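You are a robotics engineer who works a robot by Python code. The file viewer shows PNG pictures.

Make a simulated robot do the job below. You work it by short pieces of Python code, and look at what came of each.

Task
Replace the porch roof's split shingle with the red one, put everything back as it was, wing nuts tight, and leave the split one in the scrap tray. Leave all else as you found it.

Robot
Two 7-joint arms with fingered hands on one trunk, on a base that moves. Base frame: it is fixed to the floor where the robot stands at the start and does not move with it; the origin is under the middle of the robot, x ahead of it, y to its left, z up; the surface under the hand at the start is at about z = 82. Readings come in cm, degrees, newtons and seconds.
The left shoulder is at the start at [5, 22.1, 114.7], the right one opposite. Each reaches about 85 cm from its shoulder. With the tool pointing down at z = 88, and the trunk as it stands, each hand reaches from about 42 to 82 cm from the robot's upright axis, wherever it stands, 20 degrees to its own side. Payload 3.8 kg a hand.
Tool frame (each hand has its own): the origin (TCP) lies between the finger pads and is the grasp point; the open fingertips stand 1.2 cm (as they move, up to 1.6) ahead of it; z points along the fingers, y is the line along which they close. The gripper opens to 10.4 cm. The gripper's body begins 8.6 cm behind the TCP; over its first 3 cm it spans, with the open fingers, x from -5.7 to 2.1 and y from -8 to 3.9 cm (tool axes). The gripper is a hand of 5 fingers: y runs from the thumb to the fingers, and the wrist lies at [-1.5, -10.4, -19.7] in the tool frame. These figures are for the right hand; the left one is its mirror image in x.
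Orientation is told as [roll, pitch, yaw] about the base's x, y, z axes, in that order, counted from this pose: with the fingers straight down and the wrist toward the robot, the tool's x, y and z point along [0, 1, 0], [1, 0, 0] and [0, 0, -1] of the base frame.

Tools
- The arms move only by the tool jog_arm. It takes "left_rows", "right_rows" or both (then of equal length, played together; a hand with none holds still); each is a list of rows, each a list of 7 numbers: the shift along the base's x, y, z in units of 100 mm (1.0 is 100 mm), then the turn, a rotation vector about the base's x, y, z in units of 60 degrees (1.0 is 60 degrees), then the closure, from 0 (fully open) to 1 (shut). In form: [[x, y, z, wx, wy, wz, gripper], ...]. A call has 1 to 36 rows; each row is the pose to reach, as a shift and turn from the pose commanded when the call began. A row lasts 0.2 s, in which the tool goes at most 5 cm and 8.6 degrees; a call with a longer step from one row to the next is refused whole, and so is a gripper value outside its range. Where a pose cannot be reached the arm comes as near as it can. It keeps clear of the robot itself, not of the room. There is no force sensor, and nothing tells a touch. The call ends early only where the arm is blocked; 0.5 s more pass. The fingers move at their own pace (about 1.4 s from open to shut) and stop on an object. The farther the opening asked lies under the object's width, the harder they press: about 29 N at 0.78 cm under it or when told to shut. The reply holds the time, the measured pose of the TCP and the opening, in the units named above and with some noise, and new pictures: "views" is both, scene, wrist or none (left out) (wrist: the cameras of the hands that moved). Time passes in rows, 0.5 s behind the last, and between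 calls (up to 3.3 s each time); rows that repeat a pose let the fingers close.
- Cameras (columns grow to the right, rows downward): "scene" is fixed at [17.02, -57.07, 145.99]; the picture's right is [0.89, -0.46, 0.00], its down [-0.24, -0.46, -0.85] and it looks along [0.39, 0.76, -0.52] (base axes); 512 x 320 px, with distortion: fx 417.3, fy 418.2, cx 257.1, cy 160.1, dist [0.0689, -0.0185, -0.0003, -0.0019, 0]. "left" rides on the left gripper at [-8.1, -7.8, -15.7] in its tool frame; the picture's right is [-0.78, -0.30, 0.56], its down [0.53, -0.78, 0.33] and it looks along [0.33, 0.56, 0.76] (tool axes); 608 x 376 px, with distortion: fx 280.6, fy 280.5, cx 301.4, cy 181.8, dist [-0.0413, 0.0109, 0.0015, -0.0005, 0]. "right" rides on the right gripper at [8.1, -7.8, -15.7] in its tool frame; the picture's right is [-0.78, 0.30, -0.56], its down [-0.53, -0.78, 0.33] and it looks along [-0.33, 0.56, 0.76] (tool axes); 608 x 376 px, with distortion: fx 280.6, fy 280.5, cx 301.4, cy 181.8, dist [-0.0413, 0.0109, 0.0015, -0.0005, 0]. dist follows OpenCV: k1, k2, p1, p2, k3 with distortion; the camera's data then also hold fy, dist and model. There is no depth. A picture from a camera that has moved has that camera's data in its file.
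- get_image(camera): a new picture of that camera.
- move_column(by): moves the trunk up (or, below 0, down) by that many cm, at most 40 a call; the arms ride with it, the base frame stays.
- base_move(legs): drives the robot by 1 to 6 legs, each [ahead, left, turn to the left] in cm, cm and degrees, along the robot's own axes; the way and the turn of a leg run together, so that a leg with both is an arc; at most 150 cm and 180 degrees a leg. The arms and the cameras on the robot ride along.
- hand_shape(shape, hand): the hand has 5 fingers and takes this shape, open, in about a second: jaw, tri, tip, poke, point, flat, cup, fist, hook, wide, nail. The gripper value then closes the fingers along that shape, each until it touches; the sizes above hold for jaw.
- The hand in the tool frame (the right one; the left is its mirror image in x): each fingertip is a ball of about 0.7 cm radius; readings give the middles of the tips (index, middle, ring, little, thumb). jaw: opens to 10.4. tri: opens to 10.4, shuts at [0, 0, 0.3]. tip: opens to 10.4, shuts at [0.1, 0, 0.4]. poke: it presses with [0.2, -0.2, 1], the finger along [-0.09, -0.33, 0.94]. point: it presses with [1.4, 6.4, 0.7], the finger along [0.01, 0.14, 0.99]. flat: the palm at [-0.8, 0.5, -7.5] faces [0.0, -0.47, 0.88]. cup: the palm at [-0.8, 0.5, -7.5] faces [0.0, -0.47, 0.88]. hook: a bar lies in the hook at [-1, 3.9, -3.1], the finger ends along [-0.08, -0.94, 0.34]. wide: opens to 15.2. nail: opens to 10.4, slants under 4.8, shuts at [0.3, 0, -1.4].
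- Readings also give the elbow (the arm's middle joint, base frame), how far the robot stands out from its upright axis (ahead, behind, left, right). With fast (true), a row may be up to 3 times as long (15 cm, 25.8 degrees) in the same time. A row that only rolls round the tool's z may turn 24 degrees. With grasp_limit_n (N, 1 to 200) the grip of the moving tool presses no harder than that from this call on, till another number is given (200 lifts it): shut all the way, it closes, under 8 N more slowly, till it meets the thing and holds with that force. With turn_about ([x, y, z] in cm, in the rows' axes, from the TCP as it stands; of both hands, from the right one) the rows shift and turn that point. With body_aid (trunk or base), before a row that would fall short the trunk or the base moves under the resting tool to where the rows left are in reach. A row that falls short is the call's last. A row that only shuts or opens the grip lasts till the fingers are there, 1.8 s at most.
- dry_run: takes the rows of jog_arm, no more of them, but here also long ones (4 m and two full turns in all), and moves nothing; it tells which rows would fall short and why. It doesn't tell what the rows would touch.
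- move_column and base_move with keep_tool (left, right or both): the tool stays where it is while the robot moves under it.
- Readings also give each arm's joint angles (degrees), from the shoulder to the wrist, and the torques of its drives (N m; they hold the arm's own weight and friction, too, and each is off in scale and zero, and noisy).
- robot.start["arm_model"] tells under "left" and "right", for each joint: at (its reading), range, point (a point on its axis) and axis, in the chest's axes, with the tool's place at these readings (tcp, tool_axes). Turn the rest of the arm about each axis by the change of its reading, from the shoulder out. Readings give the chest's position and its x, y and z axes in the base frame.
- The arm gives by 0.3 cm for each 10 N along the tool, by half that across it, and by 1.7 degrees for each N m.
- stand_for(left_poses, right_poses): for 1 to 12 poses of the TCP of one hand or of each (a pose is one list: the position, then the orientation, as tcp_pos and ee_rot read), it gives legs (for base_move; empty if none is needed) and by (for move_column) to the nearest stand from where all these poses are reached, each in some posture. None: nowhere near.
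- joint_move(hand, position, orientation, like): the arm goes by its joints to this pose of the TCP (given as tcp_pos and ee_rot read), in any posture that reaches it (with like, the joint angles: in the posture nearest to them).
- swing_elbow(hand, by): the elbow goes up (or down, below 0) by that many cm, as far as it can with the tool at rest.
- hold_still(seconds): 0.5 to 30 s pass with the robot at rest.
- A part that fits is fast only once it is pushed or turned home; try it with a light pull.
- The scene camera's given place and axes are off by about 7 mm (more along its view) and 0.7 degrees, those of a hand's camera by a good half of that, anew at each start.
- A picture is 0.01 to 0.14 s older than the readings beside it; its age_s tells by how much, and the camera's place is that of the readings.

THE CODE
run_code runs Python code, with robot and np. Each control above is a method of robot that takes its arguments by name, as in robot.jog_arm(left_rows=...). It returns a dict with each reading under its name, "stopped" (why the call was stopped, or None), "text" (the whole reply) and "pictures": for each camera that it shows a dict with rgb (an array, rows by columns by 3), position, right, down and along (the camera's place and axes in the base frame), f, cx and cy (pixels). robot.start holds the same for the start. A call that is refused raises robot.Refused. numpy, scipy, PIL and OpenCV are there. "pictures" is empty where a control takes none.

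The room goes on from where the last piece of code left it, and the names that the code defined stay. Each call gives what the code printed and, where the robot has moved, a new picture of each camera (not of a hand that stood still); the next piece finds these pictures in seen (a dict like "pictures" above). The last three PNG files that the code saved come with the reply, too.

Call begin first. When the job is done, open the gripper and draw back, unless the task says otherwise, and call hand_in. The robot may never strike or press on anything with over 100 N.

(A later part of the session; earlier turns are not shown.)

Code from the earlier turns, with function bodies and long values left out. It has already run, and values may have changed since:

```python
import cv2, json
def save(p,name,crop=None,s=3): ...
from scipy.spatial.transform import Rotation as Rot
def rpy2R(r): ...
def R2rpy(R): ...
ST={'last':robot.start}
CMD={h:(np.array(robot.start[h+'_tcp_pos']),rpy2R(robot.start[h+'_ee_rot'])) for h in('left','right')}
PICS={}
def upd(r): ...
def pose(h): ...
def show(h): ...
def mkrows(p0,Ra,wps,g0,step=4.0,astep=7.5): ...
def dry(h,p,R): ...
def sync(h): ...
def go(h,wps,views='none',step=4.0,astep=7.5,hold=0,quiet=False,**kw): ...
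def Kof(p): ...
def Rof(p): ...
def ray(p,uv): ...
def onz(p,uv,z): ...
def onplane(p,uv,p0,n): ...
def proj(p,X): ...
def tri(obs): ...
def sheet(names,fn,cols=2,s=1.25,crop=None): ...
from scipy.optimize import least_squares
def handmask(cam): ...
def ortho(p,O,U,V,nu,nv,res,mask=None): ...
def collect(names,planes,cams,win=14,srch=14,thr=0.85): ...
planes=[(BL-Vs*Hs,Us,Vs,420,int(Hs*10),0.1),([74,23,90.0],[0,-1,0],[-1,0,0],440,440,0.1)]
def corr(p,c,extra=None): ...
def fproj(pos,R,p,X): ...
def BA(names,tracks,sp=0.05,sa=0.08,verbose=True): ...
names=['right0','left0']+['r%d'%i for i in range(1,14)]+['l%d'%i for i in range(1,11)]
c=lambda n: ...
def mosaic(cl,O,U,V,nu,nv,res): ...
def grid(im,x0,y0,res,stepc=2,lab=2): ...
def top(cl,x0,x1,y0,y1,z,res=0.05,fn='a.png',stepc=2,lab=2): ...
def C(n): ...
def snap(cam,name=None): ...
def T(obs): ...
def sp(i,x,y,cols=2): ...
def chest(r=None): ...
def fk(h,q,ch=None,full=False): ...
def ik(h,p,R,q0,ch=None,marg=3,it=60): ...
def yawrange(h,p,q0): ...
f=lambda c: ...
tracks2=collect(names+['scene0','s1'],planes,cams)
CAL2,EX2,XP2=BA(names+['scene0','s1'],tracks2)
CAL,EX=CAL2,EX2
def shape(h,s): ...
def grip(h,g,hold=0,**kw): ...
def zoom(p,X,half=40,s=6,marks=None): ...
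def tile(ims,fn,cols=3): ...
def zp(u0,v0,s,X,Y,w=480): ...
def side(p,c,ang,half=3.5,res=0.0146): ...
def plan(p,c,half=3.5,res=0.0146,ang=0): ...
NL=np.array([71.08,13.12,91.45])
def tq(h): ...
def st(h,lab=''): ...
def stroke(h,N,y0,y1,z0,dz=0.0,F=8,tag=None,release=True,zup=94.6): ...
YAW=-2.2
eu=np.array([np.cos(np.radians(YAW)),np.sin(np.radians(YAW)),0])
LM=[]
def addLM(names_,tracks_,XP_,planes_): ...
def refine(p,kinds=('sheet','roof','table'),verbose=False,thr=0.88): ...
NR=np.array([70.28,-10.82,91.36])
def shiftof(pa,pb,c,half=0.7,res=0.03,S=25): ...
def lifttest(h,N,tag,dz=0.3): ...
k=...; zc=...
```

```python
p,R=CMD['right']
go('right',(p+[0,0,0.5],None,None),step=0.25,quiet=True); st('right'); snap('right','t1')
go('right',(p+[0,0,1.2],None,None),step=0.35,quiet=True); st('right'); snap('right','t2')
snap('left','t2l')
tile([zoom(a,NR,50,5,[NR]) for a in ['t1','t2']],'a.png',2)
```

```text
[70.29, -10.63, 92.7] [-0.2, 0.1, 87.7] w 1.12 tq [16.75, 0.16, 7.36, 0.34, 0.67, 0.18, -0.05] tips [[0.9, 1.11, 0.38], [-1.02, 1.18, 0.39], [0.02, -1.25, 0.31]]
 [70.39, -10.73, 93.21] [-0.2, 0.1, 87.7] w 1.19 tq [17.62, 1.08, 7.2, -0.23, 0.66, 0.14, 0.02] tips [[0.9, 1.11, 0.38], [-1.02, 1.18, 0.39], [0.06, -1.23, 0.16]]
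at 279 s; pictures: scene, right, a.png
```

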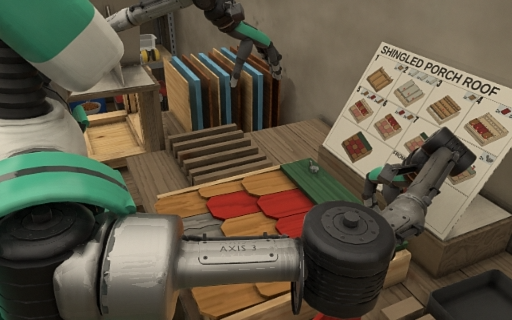

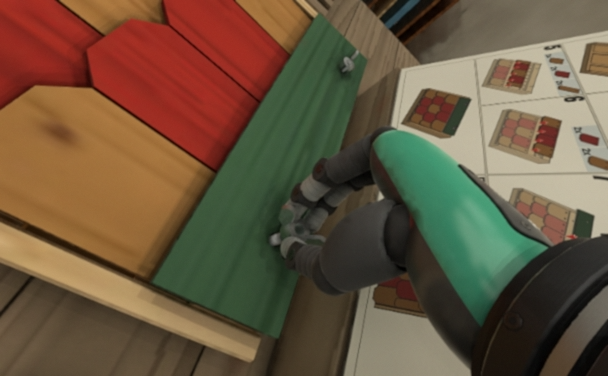

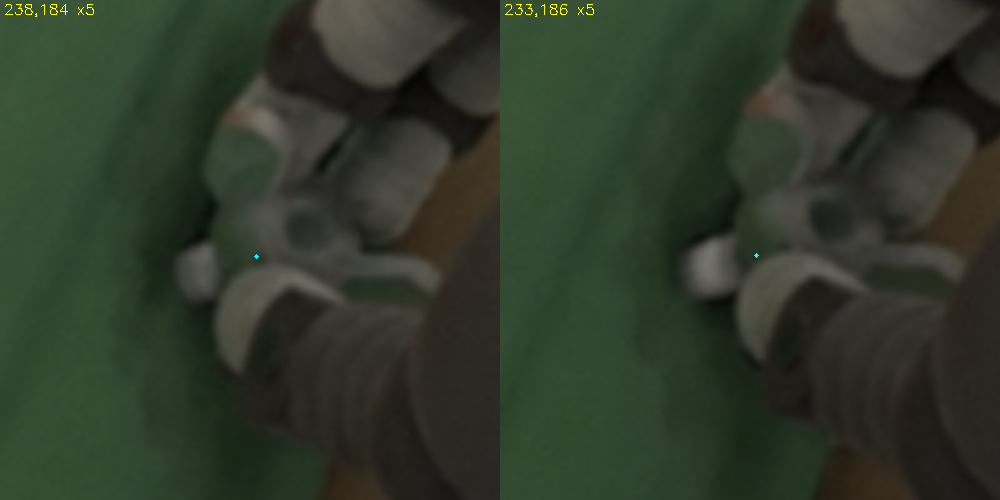

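```python
go('right',([68,-10.8,98],None,None),step=1.5,quiet=True)
go('right',([62,-14,104],rpy2R([0,0,0]),None),quiet=True); st('right'); snap('right','t3')
for P in([37,-46,83.3],[38,-44,83.3],[54.7,-36,83.3],[34.5,-34.3,84.1]):
    for y in(0,-40):
        q,e=ik('right',P,rpy2R([0,0,y]),ST['last']['right_joint angles']);print(P,y,q.round(),round(e,2))
def lookpose(h,target,dist,az,el,roll=0):
    """camera at target+dist*(dir from az,el); returns tcp pose. roll about the view axis; 0 = picture upright"""
    d=np.array([np.cos(np.radians(el))*np.cos(np.radians(az)),np.cos(np.radians(el))*np.sin(np.radians(az)),np.sin(np.radians(el))])
    al=-d;rt=np.cross(al,[0,0,1.]);rt/=np.linalg.norm(rt);dn=np.cross(al,rt)
    Rc=np.array([rt,dn,al]).T@Rot.from_euler('z',roll,degrees=True).as_matrix()
    if h=='right': pc=np.array([8.1,-7.8,-15.7]);M=np.array([[-0.78,0.30,-0.56],[-0.53,-0.78,0.33],[-0.33,0.56,0.76]]).T;off=-25
    else: pc=np.array([-8.1,-7.8,-15.7]);M=np.array([[-0.78,-0.30,0.56],[0.53,-0.78,0.33],[0.33,0.56,0.76]]).T;off=25
    Rc=Rc@Rot.from_euler('y',-off,degrees=True).as_matrix()   # target sits off-centre, away from the hand
    u,s,vt=np.linalg.svd(M);M=u@vt
    R=Rc@M.T;return np.array(target)+d*dist-R@pc,R
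for az in(120,150):
  for el in(15,30):
    for roll in(0,-30,30):
        p,R=lookpose('left',[62,-14,103],26,az,el,roll);q,e=ik('left',p,R,ST['last']['left_joint angles']);print(az,el,roll,p.round(),R2rpy(R).round(),q.round(),round(e,2))
```

```text
[62.16, -13.89, 104.04] [-0.1, 0.1, -0.1] w 1.2 tq [11.81, -1.51, 8.0, -2.63, -0.51, 0.3, -0.07] tips [[0.91, 1.01, 0.4], [-0.92, 1.02, 0.41], [0.03, -1.35, 0.17]]
[37, -46, 83.3] 0 [ 108.  137. -120.  131.   71.  -41.   -3.] 0.0
[37, -46, 83.3] -40 [ 110.  134. -127.  141.   30.  -60.   64.] 0.04
[38, -44, 83.3] 0 [ 107.  135. -121.  134.   65.  -41.    5.] 0.03
[38, -44, 83.3] -40 [ 112.  130. -129.  141.   29.  -63.   68.] 0.69
[54.7, -36, 83.3] 0 [ 109.   90. -124.  120.   50.  -41.   49.] 0.02
[54.7, -36, 83.3] -40 [ 110.   78. -126.  122.   39.  -70.  100.] 0.0
[34.5, -34.3, 84.1] 0 [ 110.  139. -128.  141.   66.  -44.    4.] 4.22
[34.5, -34.3, 84.1] -40 [ 127.  115. -144.  141.   37.  -79.   77.] 7.35
120 15 0 [ 64.  -2. 102.] [-42. -41. -18.] [ 64.  49. -69. 110.  27.  -8.  73.] 0.01
120 15 -30 [61. -3. 99.] [-63. -18.   0.] [ 55.  50. -66. 116.  13. -18. 110.] 0.0
120 15 30 [ 65.  -3. 106.] [ -3. -53. -56.] [ 85.  50. -85. 107.  46.   2.  37.] 0.01
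120 30 0 [ 64.  -2. 104.] [-31. -29. -25.] [ 85.  49. -80. 110.  59. -24.  53.] 0.0
120 30 -30 [ 61.  -2. 101.] [-50. -10.  -3.] [ 80.  52. -79. 119.  42. -33.  96.] 0.0
120 30 30 [ 66.  -4. 108.] [ -2. -38. -57.] [ 92.  45. -81. 103.  87. -21.   2.] 0.0
150 15 0 [ 58.  -2. 102.] [-42. -41.  12.] [ 73.  45. -88. 133. -20. -67. 119.] 0.0
150 15 -30 [56. -4. 99.] [-63. -18.  30.] [ 68.  39. -91. 132. -21. -78. 146.] 0.0
150 15 30 [ 59.  -2. 106.] [ -3. -53. -26.] [ 81.  48. -87. 133. -13. -57.  90.] 0.01
150 30 0 [ 58.  -2. 104.] [-31. -29.   5.] [ 89.  43. -87. 134.  14. -71. 109.] 0.03
150 30 -30 [ 55.  -4. 101.] [-50. -10.  27.] [ 85.  37. -90. 135.  12. -84. 141.] 0.0
150 30 30 [ 60.  -3. 108.] [ -2. -38. -27.] [ 95.  44. -84. 129.  21. -60.  77.] 0.0
at 283 s; pictures: scene, right
```

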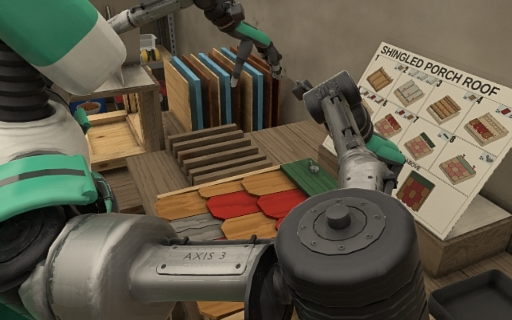

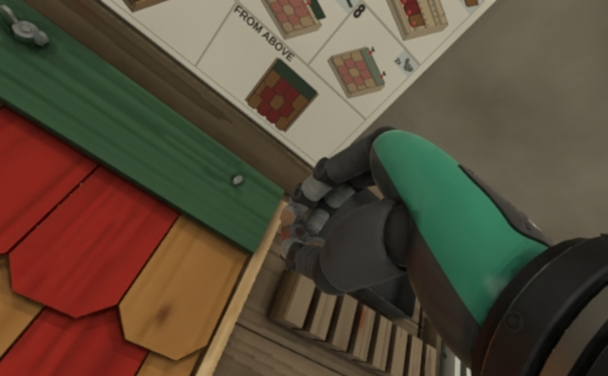

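```python
p,R=lookpose('left',[62,-14,103],30,120,12,0); print(p,R2rpy(R))
print(dry('left',p,R)[:300])
go('left',(p,R,None),hold=1); snap('left','t4')
tile([zoom('t4',pose('right')[0],40,9,[pose('right')[0]]),zoom('t4',NR,40,9,[NR])],'a.png',2)
```

```text
[ 62.26274999   1.37662694 102.22609818] [-44.95139853 -42.93511996 -16.57205829]
every row is in reach
left fingertips at the last pose, as now bent (base frame): [[66.0, -0.4, 106.3], [67.2, 0.4, 105.5], [68.3, 1.6, 104.9], [68.6, 4.0, 104.9], [58.1, 2.4, 98.1]]
left t 285.7 [62.46, 1.42, 102.13] [-44.9, -42.9, -16.8] w 10.38 q [57.0, 55.6, -63.5, 113.1, 30.3, -1.8, 67.9] elb [28.58, 44.63, 105.21]
   err [ 0.2   0.04 -0.1 ] [ 0.   0.  -0.2]
at 286 s; pictures: scene, left, a.png
```

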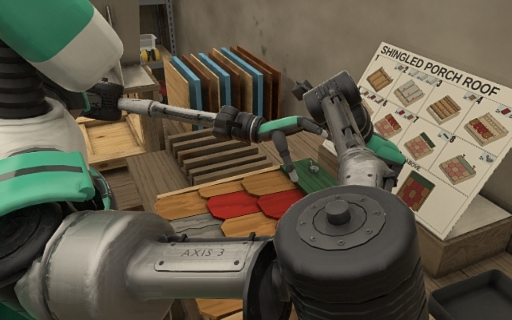

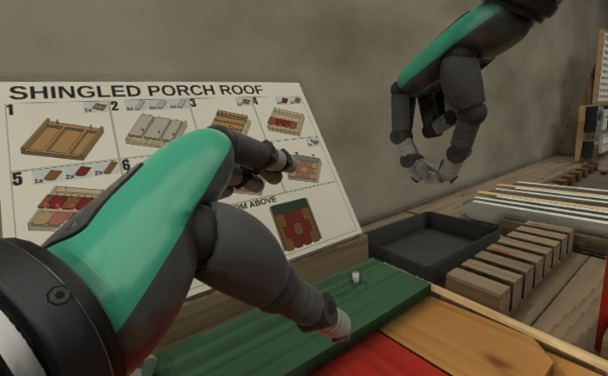

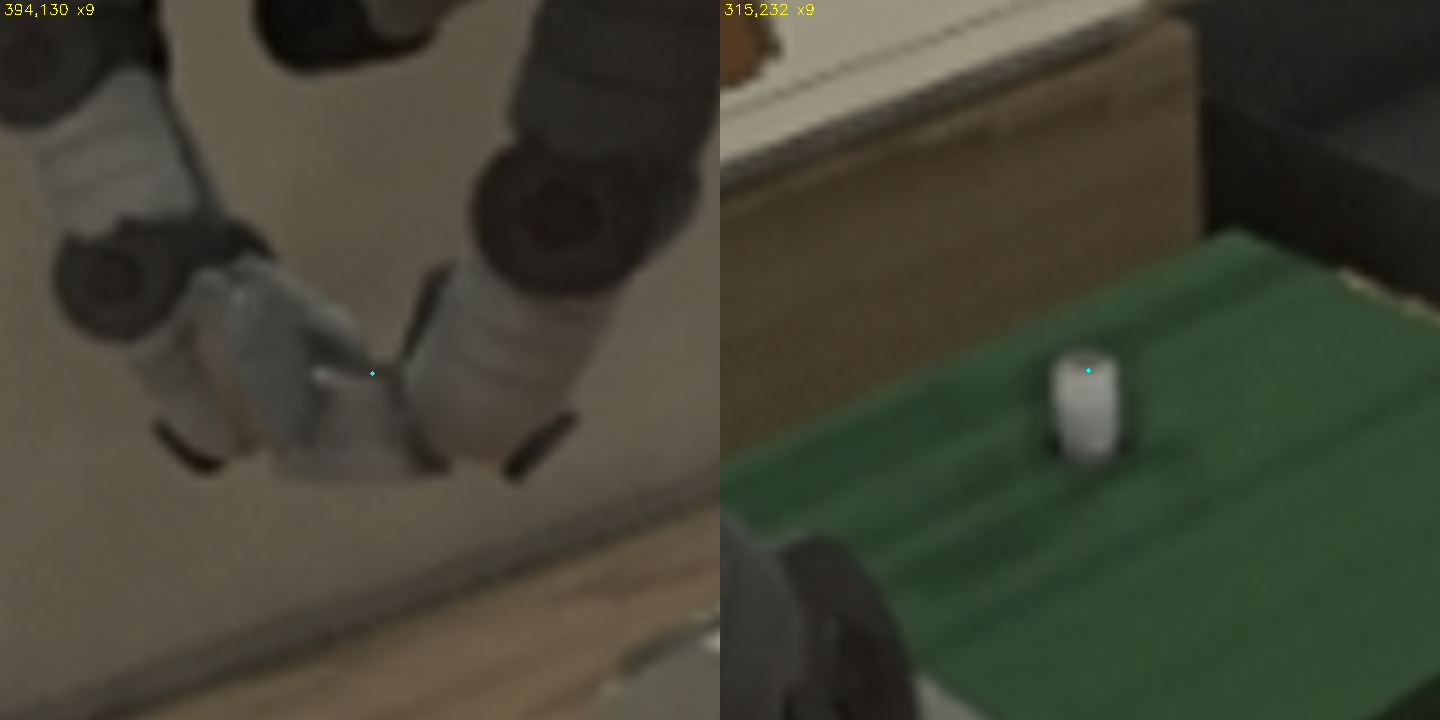

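```python
go('left',([60,20,106],rpy2R([0,0,0]),None),quiet=True)
go('right',[([52,-38,104],None,None),([39,-46,101],rpy2R([0,0,-15]),None)]); snap('right','t5')
print(dry('right',[38,-46,83.3],rpy2R([0,0,-15]))[:300])
```

```text
right t 290.8 [38.91, -45.81, 100.86] [-0.1, 0.3, -15.1] w 1.17 q [127.5, 132.5, -96.6, 139.2, 75.3, -81.3, 20.7] elb [-1.17, -45.32, 106.58]
   err [-0.09  0.19 -0.14] [-0.   0.3 -0.1]
every row is in reach
right fingertips at the last pose, as now bent (base frame): [[39.4, -45.5, 83.0], [39.1, -47.3, 83.0], [37.1, -48.4, 89.9], [36.7, -49.6, 90.4], [36.9, -45.8, 83.2]]
at 291 s; pictures: scene, right, left
```

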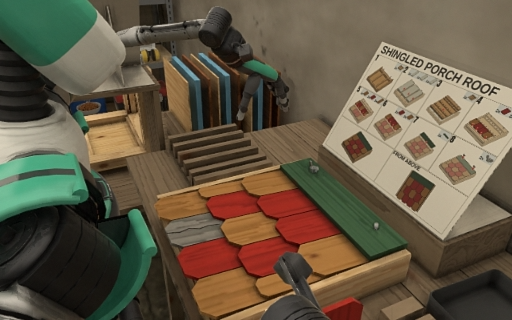

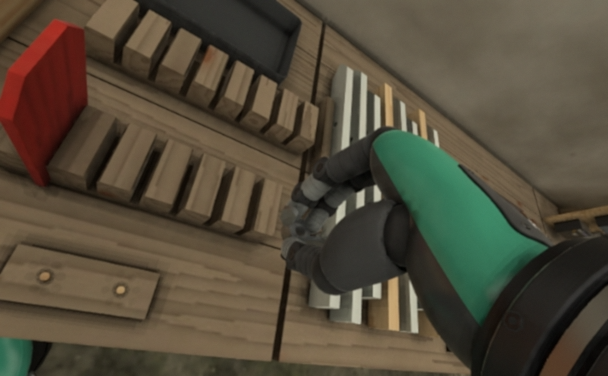

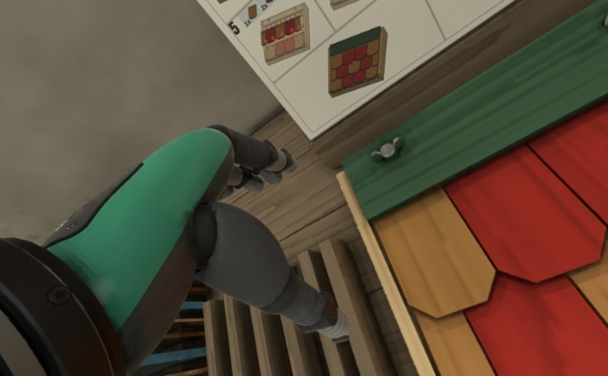

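```python
PR=np.array([36.6,-46.5])
print(dry('right',[PR[0],PR[1],83.2],rpy2R([0,0,-15]))[:200])
go('right',([PR[0],PR[1],86],None,None),step=3); st('right'); snap('right','t6')
go('right',([PR[0],PR[1],84.0],None,None),step=0.7,quiet=True); st('right')
def touchdown(h,z0,z1,dz=0.15,lag=0.16,verbose=True):
    p=CMD[h][0].copy(); z=z0; base=None; hist=[]
    while z>=z1-1e-6:
        p[2]=z; go(h,(p.copy(),None,None),quiet=True)
        e=pose(h)[0][2]-z; hist.append(e)
        if verbose: print(round(z,2),round(e,2),tq(h))
        if e>lag and len(hist)>1 and hist[-2]>0.02: return z
        z-=dz
    return None
print(touchdown('right',83.7,82.9))
snap('right','t7')
```

```text
every row is in reach
right fingertips at the last pose, as now bent (base frame): [[38.0, -46.0, 82.9], [37.7, -47.8, 82.9], [35.7, -48.9, 89.8], [35.3, -50.1, 90.3], [35.5, -46.3, 83.1]]
right t 292.7 [36.54, -46.46, 85.91] [-0.2, 0.3, -15.1] w 1.16 q [102.6, 137.7, -115.0, 137.6, 56.0, -44.4, 25.3] elb [-5.63, -43.53, 112.93]
   err [-0.06  0.04 -0.09] [-0.1  0.3 -0.1]
 [36.54, -46.46, 85.91] [-0.2, 0.3, -15.1] w 1.16 tq [-1.97, -0.06, 6.29, 2.31, -0.23, 0.58, -0.07] tips [[0.88, 1.1, 0.43], [-0.9, 1.22, 0.46], [-0.02, -1.3, 0.16]]
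 [36.71, -46.34, 83.95] [-0.2, 0.3, -15.1] w 1.25 tq [-1.05, -0.46, 6.28, 1.27, -0.22, 0.67, -0.02] tips [[0.94, 1.02, 0.35], [-0.87, 1.07, 0.33], [0.02, -1.38, 0.16]]
83.7 0.0 [-1.32 -0.65  6.13  1.53 -0.23  0.65  0.1 ]
83.55 0.0 [-1.08 -0.3   6.24  1.78 -0.28  0.65  0.  ]
83.4 0.01 [-0.81 -0.77  6.57  1.67 -0.16  0.64  0.01]
83.25 0.11 [-1.65 -0.35  6.1   1.52 -0.14  0.58  0.01]
83.1 0.21 [-1.98 -0.44  5.82  1.19 -0.15  0.39 -0.06]
83.09999999999998
at 297 s; pictures: scene, right
```

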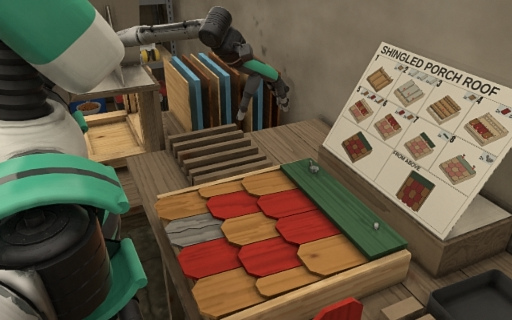

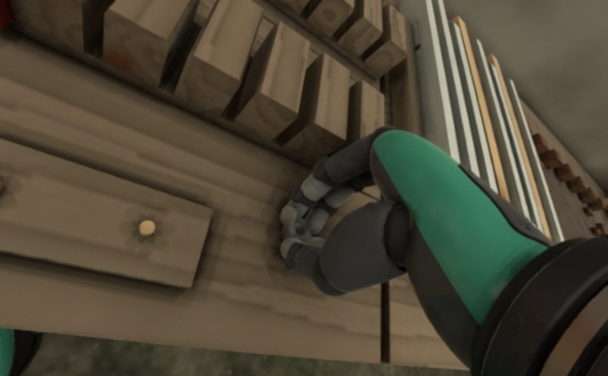

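```python
go('right',([PR[0],PR[1],83.3],None,None),quiet=True)
grip('right',0.8,hold=1); grip('right',0.62,hold=1); snap('right','t8'); st('right')
go('right',([PR[0],PR[1],88],None,None),step=1.5,quiet=True); snap('right','t9')
go('right',[([39,-46,102],None,None),([52,-36,105],rpy2R([0,0,0]),None)],quiet=True)
NP=np.array([PR[0],PR[1],83.2])
tile([zoom('t8',NP,60,4,[NP]),plan('t8',NP,2.5,5/480.),plan('t9',NP,2.5,5/480.)],'a.png',3)
```

```text
[36.55, -46.4, 83.4] [-0.2, 0.3, -15.1] w 3.94 tq [-1.29, -0.06, 6.25, 2.18, -0.16, 0.67, 0.0] tips [[0.84, 2.6, 0.39], [-0.88, 2.69, 0.42], [-0.01, -2.85, 0.19]]
at 304 s; pictures: scene, right, a.png
```

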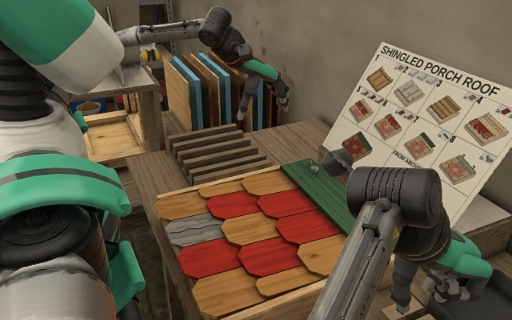

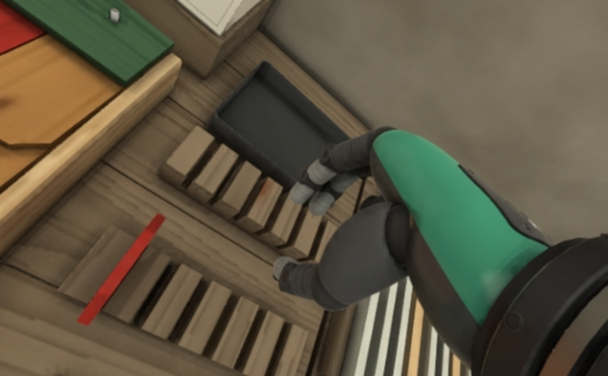

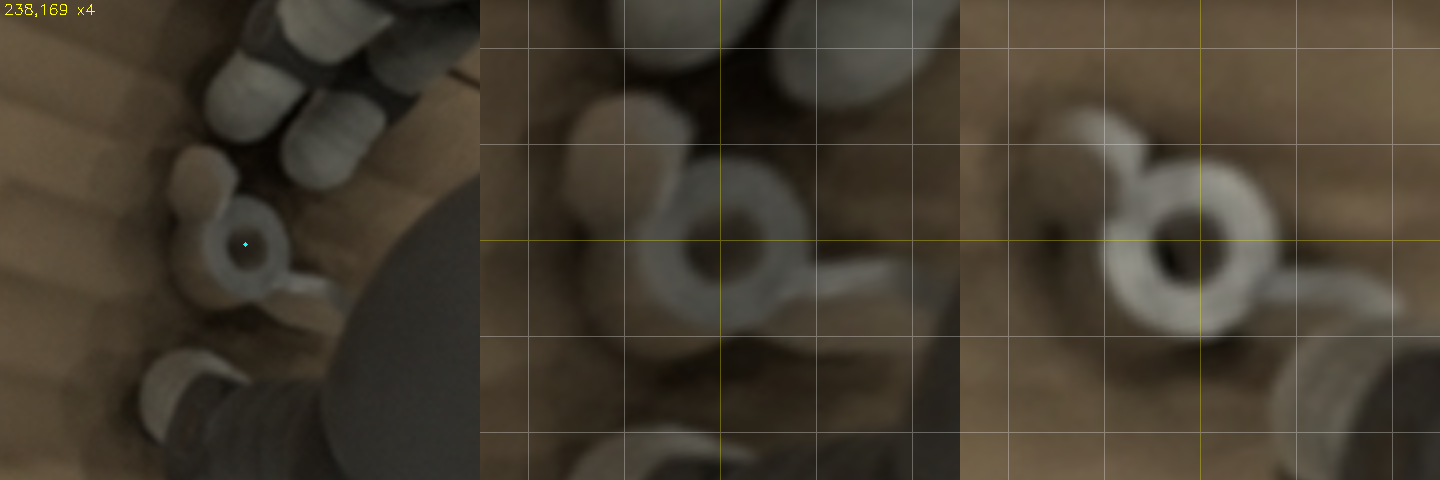

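```python
shape('left','tri'); grip('left',0.6)
go('left',([NL[0],NL[1],97],rpy2R([0,0,-2]),None),hold=1); snap('left','m0')
for y in(90,-92): print(y,dry('left',[NL[0],NL[1],92],rpy2R([0,0,y]))[:120])
go('left',([NL[0],NL[1],91.75],None,None),step=1.2,hold=1); snap('left','m1'); refine('m1',verbose=True)
print(touchdown('left',91.65,91.3,0.1))
tile([plan(refine(n),NL,2.5,5/480.) for n in['m0','m1']],'a.png',2)
```

```text
left t 308.4 [71.52, 13.11, 96.95] [-0.1, 0.2, -2.2] w 4.11 q [95.8, 39.9, -86.3, 90.8, 60.0, -69.0, 53.5] elb [37.87, 38.62, 115.38]
   err [ 0.44 -0.01 -0.05] [-0.1  0.2 -0.2]
90 every row is in reach
left fingertips at the last pose, as now bent (base frame): [[71.8, 15.9, 91.6], [70.0, 15.9, 91.6
-92 every row is in reach
left fingertips at the last pose, as now bent (base frame): [[69.9, 10.4, 91.6], [71.7, 10.3, 91.6
left t 309.8 [71.41, 13.13, 91.74] [-0.2, 0.2, -2.2] w 4.11 q [90.6, 39.6, -87.8, 90.2, 55.0, -64.7, 55.9] elb [38.26, 38.17, 112.92]
   err [ 0.33  0.01 -0.01] [-0.2  0.2 -0.2]
m1 n 18 corr [ 0.04  0.07 -0.06  0.01 -0.17  0.07] res 0.22028639008161832
91.65 0.04 [16.05  0.4   7.37  1.06 -0.72  0.43 -0.06]
91.55 -0.09 [ 1.574e+01  1.410e+00  7.830e+00  1.340e+00 -7.200e-01  2.800e-01
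 -1.000e-02]
91.45 -0.0 [15.83  0.2   7.36  0.82 -0.71  0.42 -0.1 ]
91.35 -0.17 [15.39  0.36  7.    1.2  -0.58  0.29 -0.03]
None
at 311 s; pictures: scene, left, a.png
```

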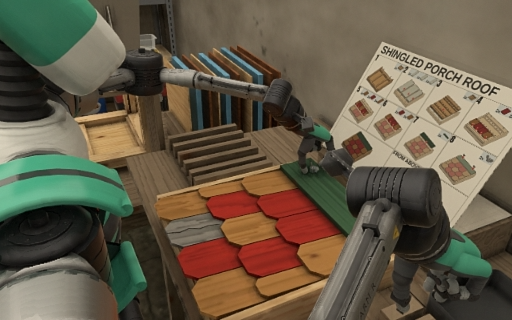

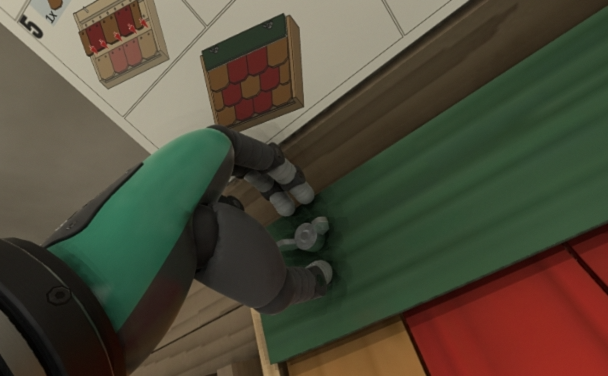

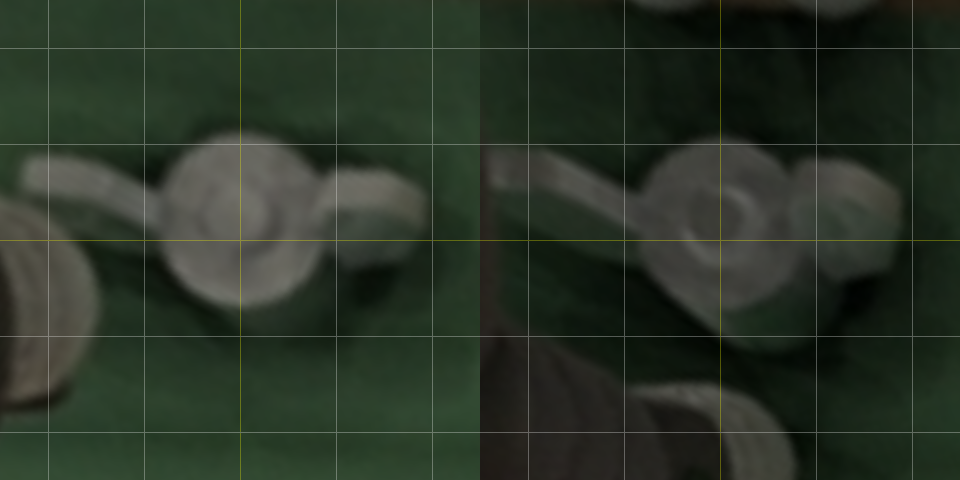

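```python
def meanpose(h,n=4):
    ps=[];Rs=[]
    for i in range(n):
        upd(robot.hold_still(seconds=0.5));p,R=pose(h);ps.append(p);Rs.append(R)
    return np.mean(ps,0),Rot.from_matrix(np.array(Rs)).mean().as_matrix(),np.std(ps,0)
def trim(h,n=4,verbose=True):
    p,R,s=meanpose(h,n);p0,Ra=CMD[h]
    if verbose: print('trim',h,(p-p0).round(2),np.degrees(Rot.from_matrix(R@Ra.T).as_rotvec()).round(2),'sd',s.round(2))
    CMD[h]=(p,R); 
go('left',([NL[0],NL[1],96],None,None),step=1.5,quiet=True)
trim('left',6); trim('right',6)
snap('left','m2'); snap('right','m2r')
for n in['m0','m2','m2r','t3','s7d']:
    for k in(('sheet',),('roof',)):
        print(k,end=' ');refine(n,kinds=k,verbose=True)
    refine(n)
tile([plan(C(n),NL-[0,0,0.08],2.5,5/480.) for n in['m0','m2','t3','l2','r7','s7d']],'a.png',3)
```

```text
trim left [ 0.38  0.03 -0.11] [-0.19  0.21 -0.2 ] sd [0. 0. 0.]
trim right [ 0.09  0.07 -0.03] [0.3 0.4 0.1] sd [0. 0. 0.]
('sheet',) m0 n 20 corr [-0.03 -0.04  0.09  0.01 -0.04 -0.02] res 0.08067144828372363
('roof',) m0 n 6 corr [ 0.21 -0.04 -0.08 -0.02 -0.07 -0.11] res 0.8155263713456122
('sheet',) m2 n 20 corr [ 0.    0.08 -0.01  0.04  0.01  0.02] res 0.0694877272772274
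('roof',) m2 n 5 corr [ 0.24  0.04 -0.03  0.06 -0.06 -0.09] res 0.5605950450032822
('sheet',) few landmarks 0
('roof',) few landmarks 2
('sheet',) t3 n 33 corr [ 0.    0.05  0.    0.03 -0.    0.05] res 0.0364552212499234
('roof',) t3 n 9 corr [-0.04  0.04  0.07  0.05  0.02 -0.02] res 0.11144898845829232
('sheet',) s7d n 38 corr [-0.02  0.01 -0.07  0.09  0.02  0.04] res 0.14577200926726164
('roof',) s7d n 10 corr [ 0.02 -0.12  0.2  -0.02 -0.03 -0.09] res 0.5538810104058811
at 319 s; pictures: scene, left, a.png
```

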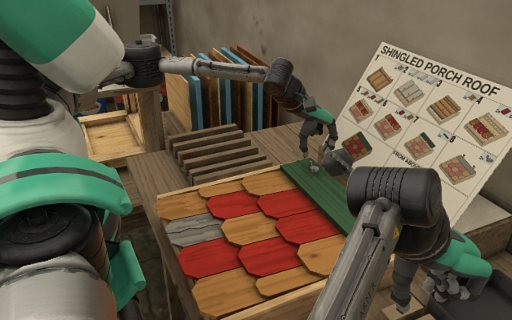

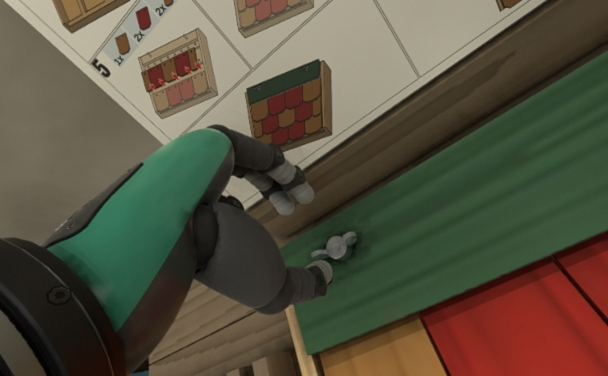

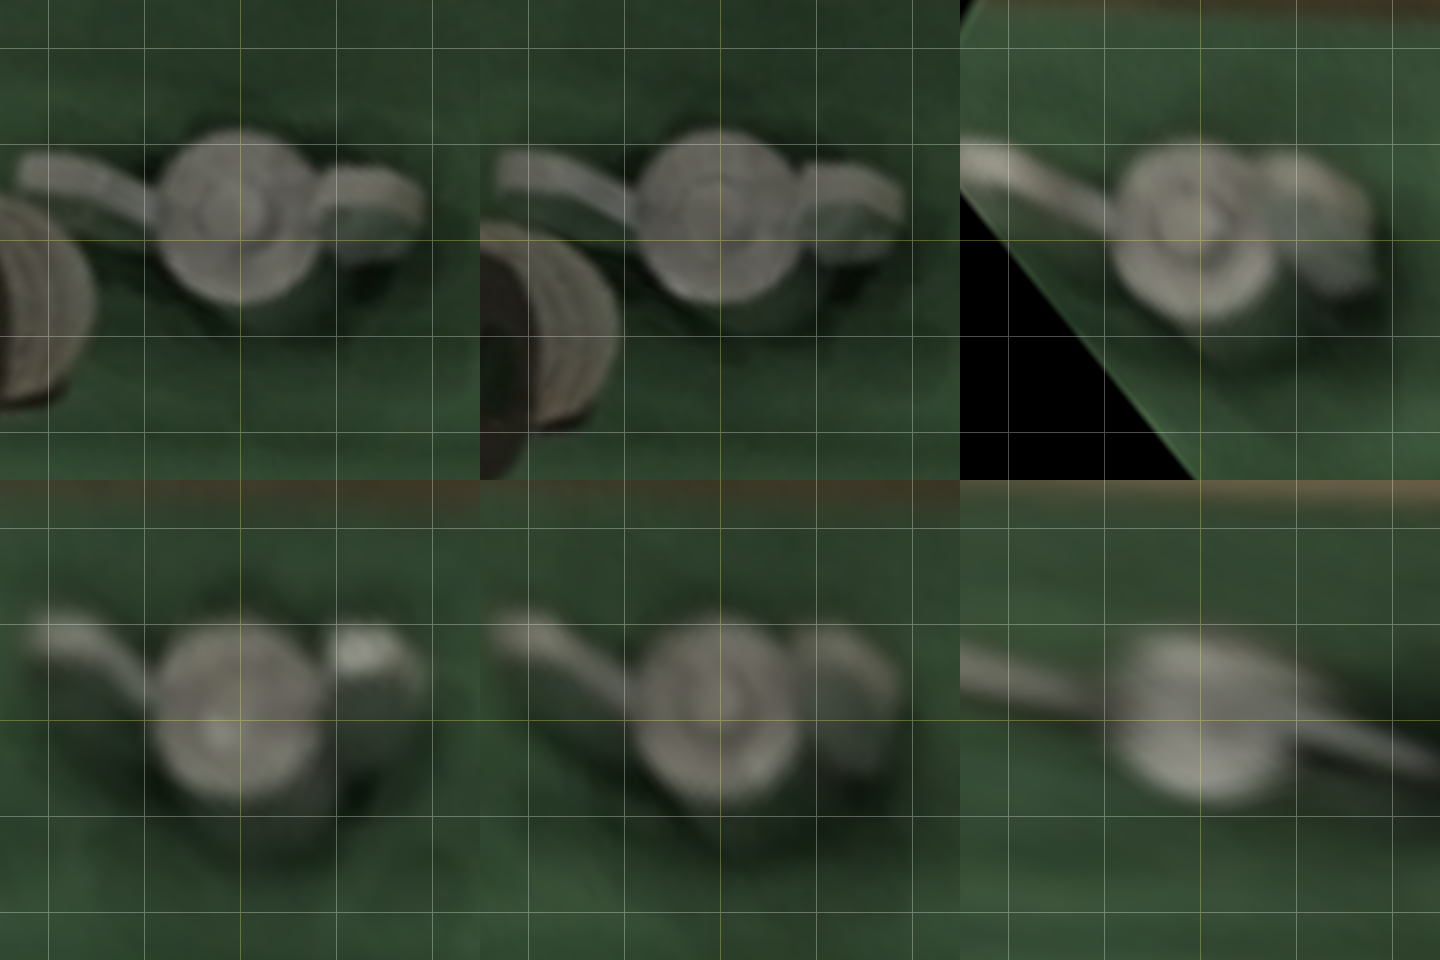

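```python
NL=np.array([71.27,13.12,91.37])
go('left',([NL[0],NL[1],91.45],rpy2R([0,0,-2]),None),step=1.2,quiet=True); st('left','open')
grip('left',1.0,hold=2,grasp_limit_n=8); st('left','shut'); snap('left','m3')
ims=[zoom('m3',NL,50,4,[NL])]
for y in(2,6,10,15,20,28,40):
    r=go('left',(None,rpy2R([0,0,y]),None),quiet=True); st('left',y)
    if y in(6,10,20,28,40): snap('left','m4_%d'%y); ims.append(zoom('m4_%d'%y,NL,50,4,[NL]))
tile(ims,'a.png',3)
```

```text
open [71.0, 13.14, 91.51] [0.3, 0.1, -1.7] w 4.2 tq [16.72, 1.33, 7.64, 1.35, -0.67, 0.34, -0.02] tips [[-0.9, 2.81, 0.39], [0.92, 2.8, 0.42], [-0.04, -2.88, 0.3]]
shut [71.26, 13.06, 91.43] [0.3, 0.0, -1.7] w 1.01 tq [15.78, 1.09, 6.99, 1.31, -0.33, 0.01, -0.09] tips [[-0.92, 0.89, 0.35], [0.8, 1.01, 0.34], [0.02, -1.59, 0.32]]
2 [71.27, 13.04, 91.46] [0.2, -0.2, 2.2] w 1.02 tq [17.14, 1.14, 8.13, 0.59, -0.75, 0.17, -0.09] tips [[-0.92, 0.89, 0.35], [0.81, 1.04, 0.38], [0.02, -1.59, 0.32]]
6 [71.27, 13.05, 91.44] [0.2, -0.2, 6.0] w 1.02 tq [15.15, 1.53, 6.73, 1.2, -0.69, -0.17, -0.17] tips [[-0.87, 0.81, 0.4], [0.81, 1.04, 0.38], [-0.01, -1.53, 0.2]]
10 [71.29, 13.04, 91.45] [0.3, -0.1, 10.0] w 1.15 tq [17.03, 1.2, 7.52, 0.45, -0.82, -0.03, -0.1] tips [[-0.87, 0.81, 0.4], [0.81, 1.04, 0.38], [0.1, -1.55, 0.2]]
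15 [71.26, 13.03, 91.44] [0.2, -0.3, 15.2] w 1.16 tq [16.2, 0.9, 7.27, 0.82, -0.81, -0.28, -0.09] tips [[-0.87, 0.81, 0.4], [0.93, 1.14, 0.41], [0.25, -1.46, 0.1]]
20 [71.24, 13.02, 91.45] [0.3, -0.1, 20.2] w 1.03 tq [16.46, 1.13, 6.42, 1.05, -0.44, -0.52, -0.13] tips [[-0.89, 0.7, 0.51], [0.93, 1.14, 0.41], [0.25, -1.46, 0.1]]
28 [71.25, 13.02, 91.42] [0.2, 0.0, 28.1] w 1.02 tq [15.89, 0.83, 6.1, 1.05, -0.35, -0.71, -0.17] tips [[-0.89, 0.7, 0.51], [0.93, 1.14, 0.41], [0.25, -1.46, 0.1]]
40 [71.27, 13.09, 91.43] [0.0, 0.0, 40.0] w 1.01 tq [15.87, 0.9, 6.23, 1.02, -0.51, -0.71, -0.08] tips [[-0.89, 0.7, 0.51], [0.93, 1.14, 0.41], [0.06, -1.5, 0.17]]
at 328 s; pictures: scene, left, a.png
```

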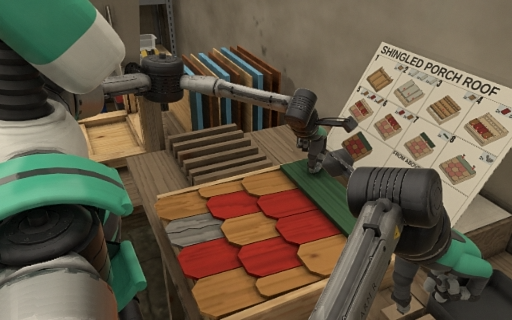

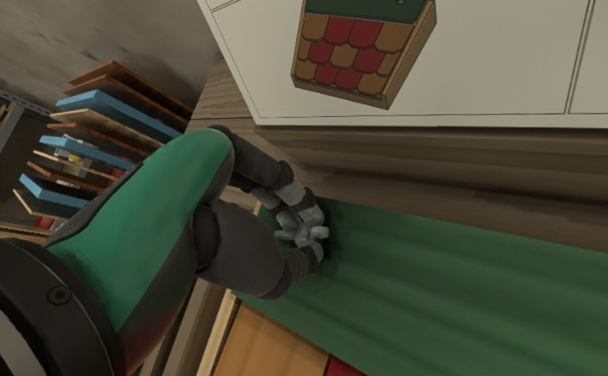

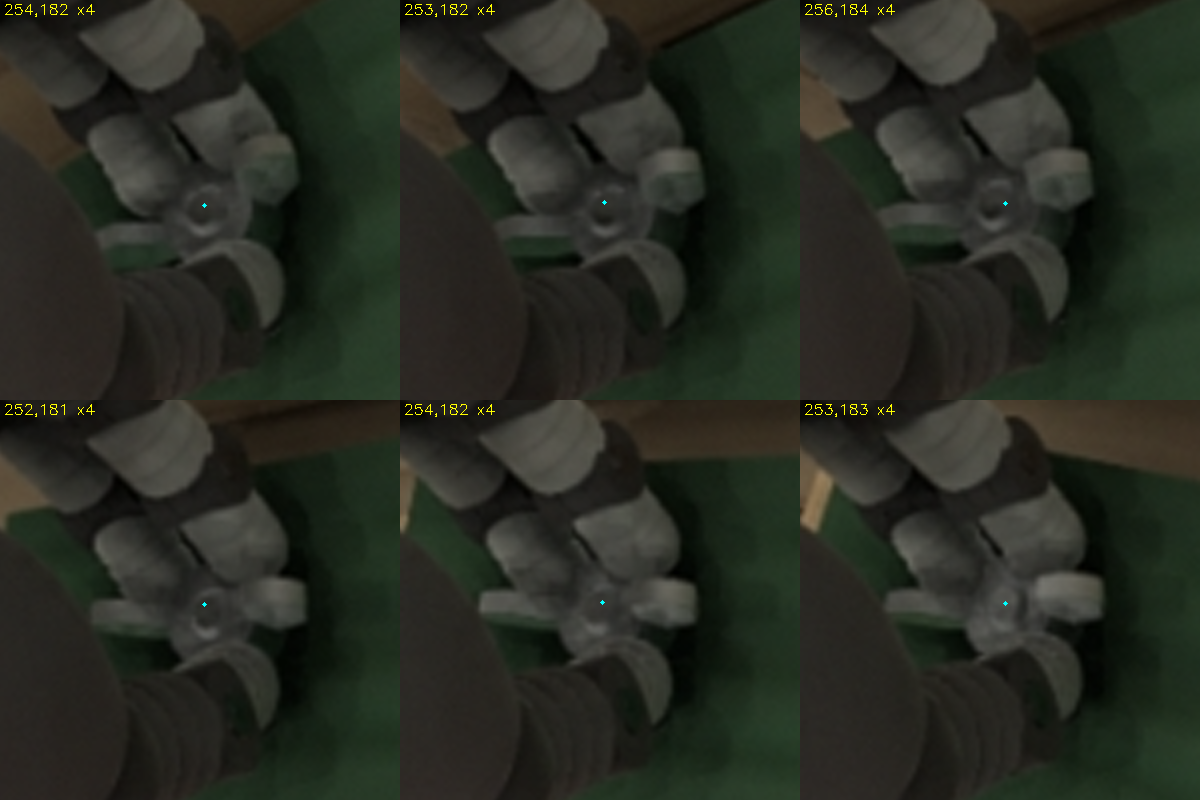

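```python
grip('left',0.6,hold=1); snap('left','m5')
go('left',([NL[0]-0.05,NL[1],91.48],rpy2R([0,0,20]),None),quiet=True)
grip('left',1.0,hold=2,grasp_limit_n=8); st('left','shut'); snap('left','m6')
go('left',(None,rpy2R([0,0,88]),None),quiet=True); st('left','end'); snap('left','m7')
grip('left',0.6,hold=1); snap('left','m8')
tile([zoom(n,NL,60,4,[NL]) for n in['m5','m6','m7']]+[plan(refine(n),NL,2.5,5/480.) for n in['m5','m8']],'a.png',3)
```

```text
shut [71.21, 13.12, 91.53] [0.4, -0.1, 20.2] w 0.88 tq [16.04, 0.17, 7.08, 1.46, -0.5, 0.08, -0.07] tips [[-0.95, 1.06, 0.46], [0.87, 1.13, 0.45], [-0.03, -1.53, 0.27]]
end [71.05, 13.02, 91.46] [0.2, -0.4, 88.1] w 0.93 tq [17.52, -0.9, 4.48, 1.87, -0.02, -0.84, -0.14] tips [[-0.88, 0.97, 0.43], [0.88, 1.0, 0.41], [0.03, -1.4, 0.21]]
at 337 s; pictures: scene, left, a.png
```

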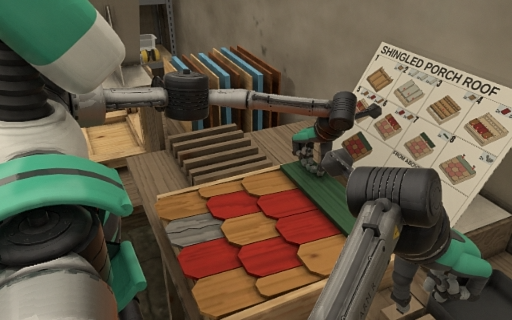

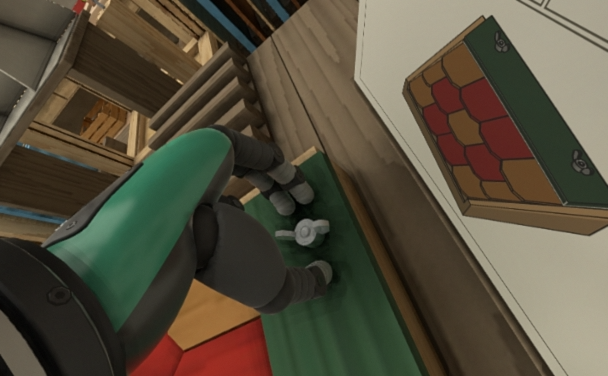

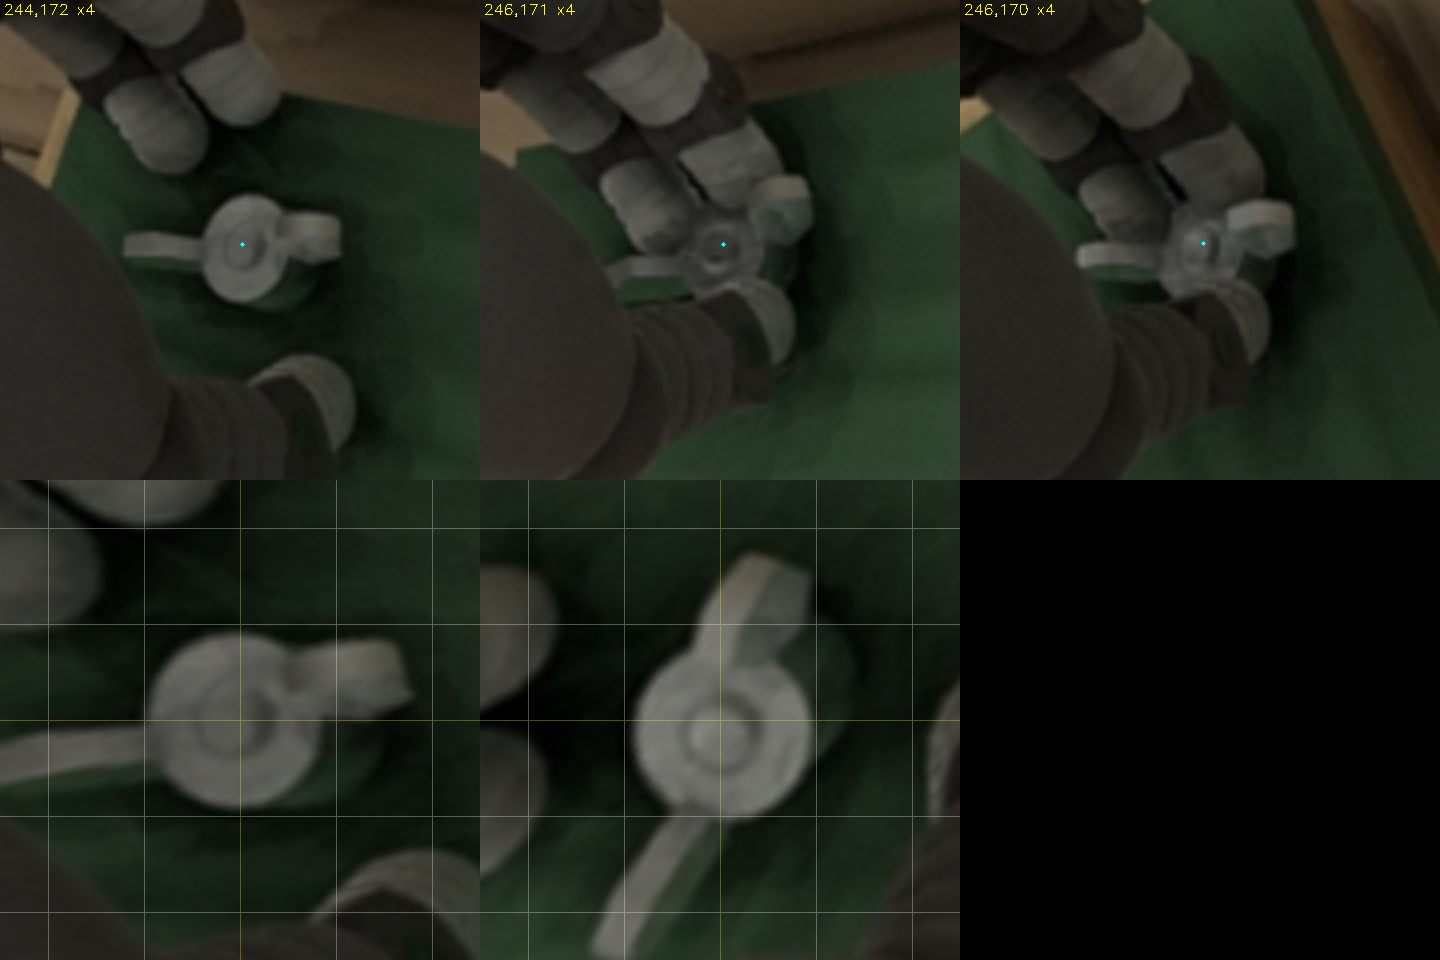

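```python
NL=np.array([71.22,13.12,91.37])
go('left',[([NL[0],NL[1],94.6],None,0.6),(None,rpy2R([0,0,0]),None)],quiet=True)
print(dry('left',[NL[0],NL[1],91.5],rpy2R([0,0,-104]))[:300])
zc=91.48
for k in range(1,3):
    stroke('left',NL,-102,92,zc,0.06,tag=f'u{k}'); zc+=0.06
    print('height',shiftof(C('m8'),refine(f'u{k}d'),NL,0.9))
tile([zoom(f'u{k}'+a,NL,45,4,[NL]) for k in(1,2) for a in 'abcd'],'a.png',4)
```

```text
every row is in reach
left fingertips at the last pose, as now bent (base frame): [[69.7, 10.7, 91.1], [71.5, 10.3, 91.1], [73.9, 13.3, 97.0], [75.0, 13.2, 97.7], [72.0, 16.0, 91.2]]
shut [71.19, 12.96, 91.58] [0.2, -0.3, -101.7] w 1.25 tq [19.73, 0.99, 4.57, 2.65, 0.69, 0.06, -0.05] tips [[-0.93, 0.99, 0.4], [0.89, 1.12, 0.31], [-0.13, -1.45, 0.28]]
end [71.17, 13.16, 91.73] [0.2, -0.1, 92.2] w 1.09 tq [17.93, -0.65, 3.5, 2.0, -0.17, -0.68, -0.09] tips [[-0.86, 0.89, 0.41], [0.88, 1.14, 0.42], [-0.07, -1.41, 0.33]]
height (-0.01, 0.98)
shut [71.11, 12.98, 91.59] [0.0, 0.1, -101.8] w 1.04 tq [19.75, 1.61, 4.21, 2.47, 0.5, 0.08, -0.1] tips [[-0.86, 0.89, 0.4], [0.87, 1.02, 0.42], [0.01, -1.58, 0.32]]
end [71.16, 13.37, 91.59] [0.1, -0.3, 92.6] w 0.94 tq [17.13, -0.01, 4.06, 1.8, 0.03, -1.18, -0.09] tips [[-0.82, 0.84, 0.37], [0.87, 1.02, 0.42], [-0.02, -1.51, 0.24]]
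height (0.11, 0.96)
at 372 s; pictures: scene, left, a.png
```

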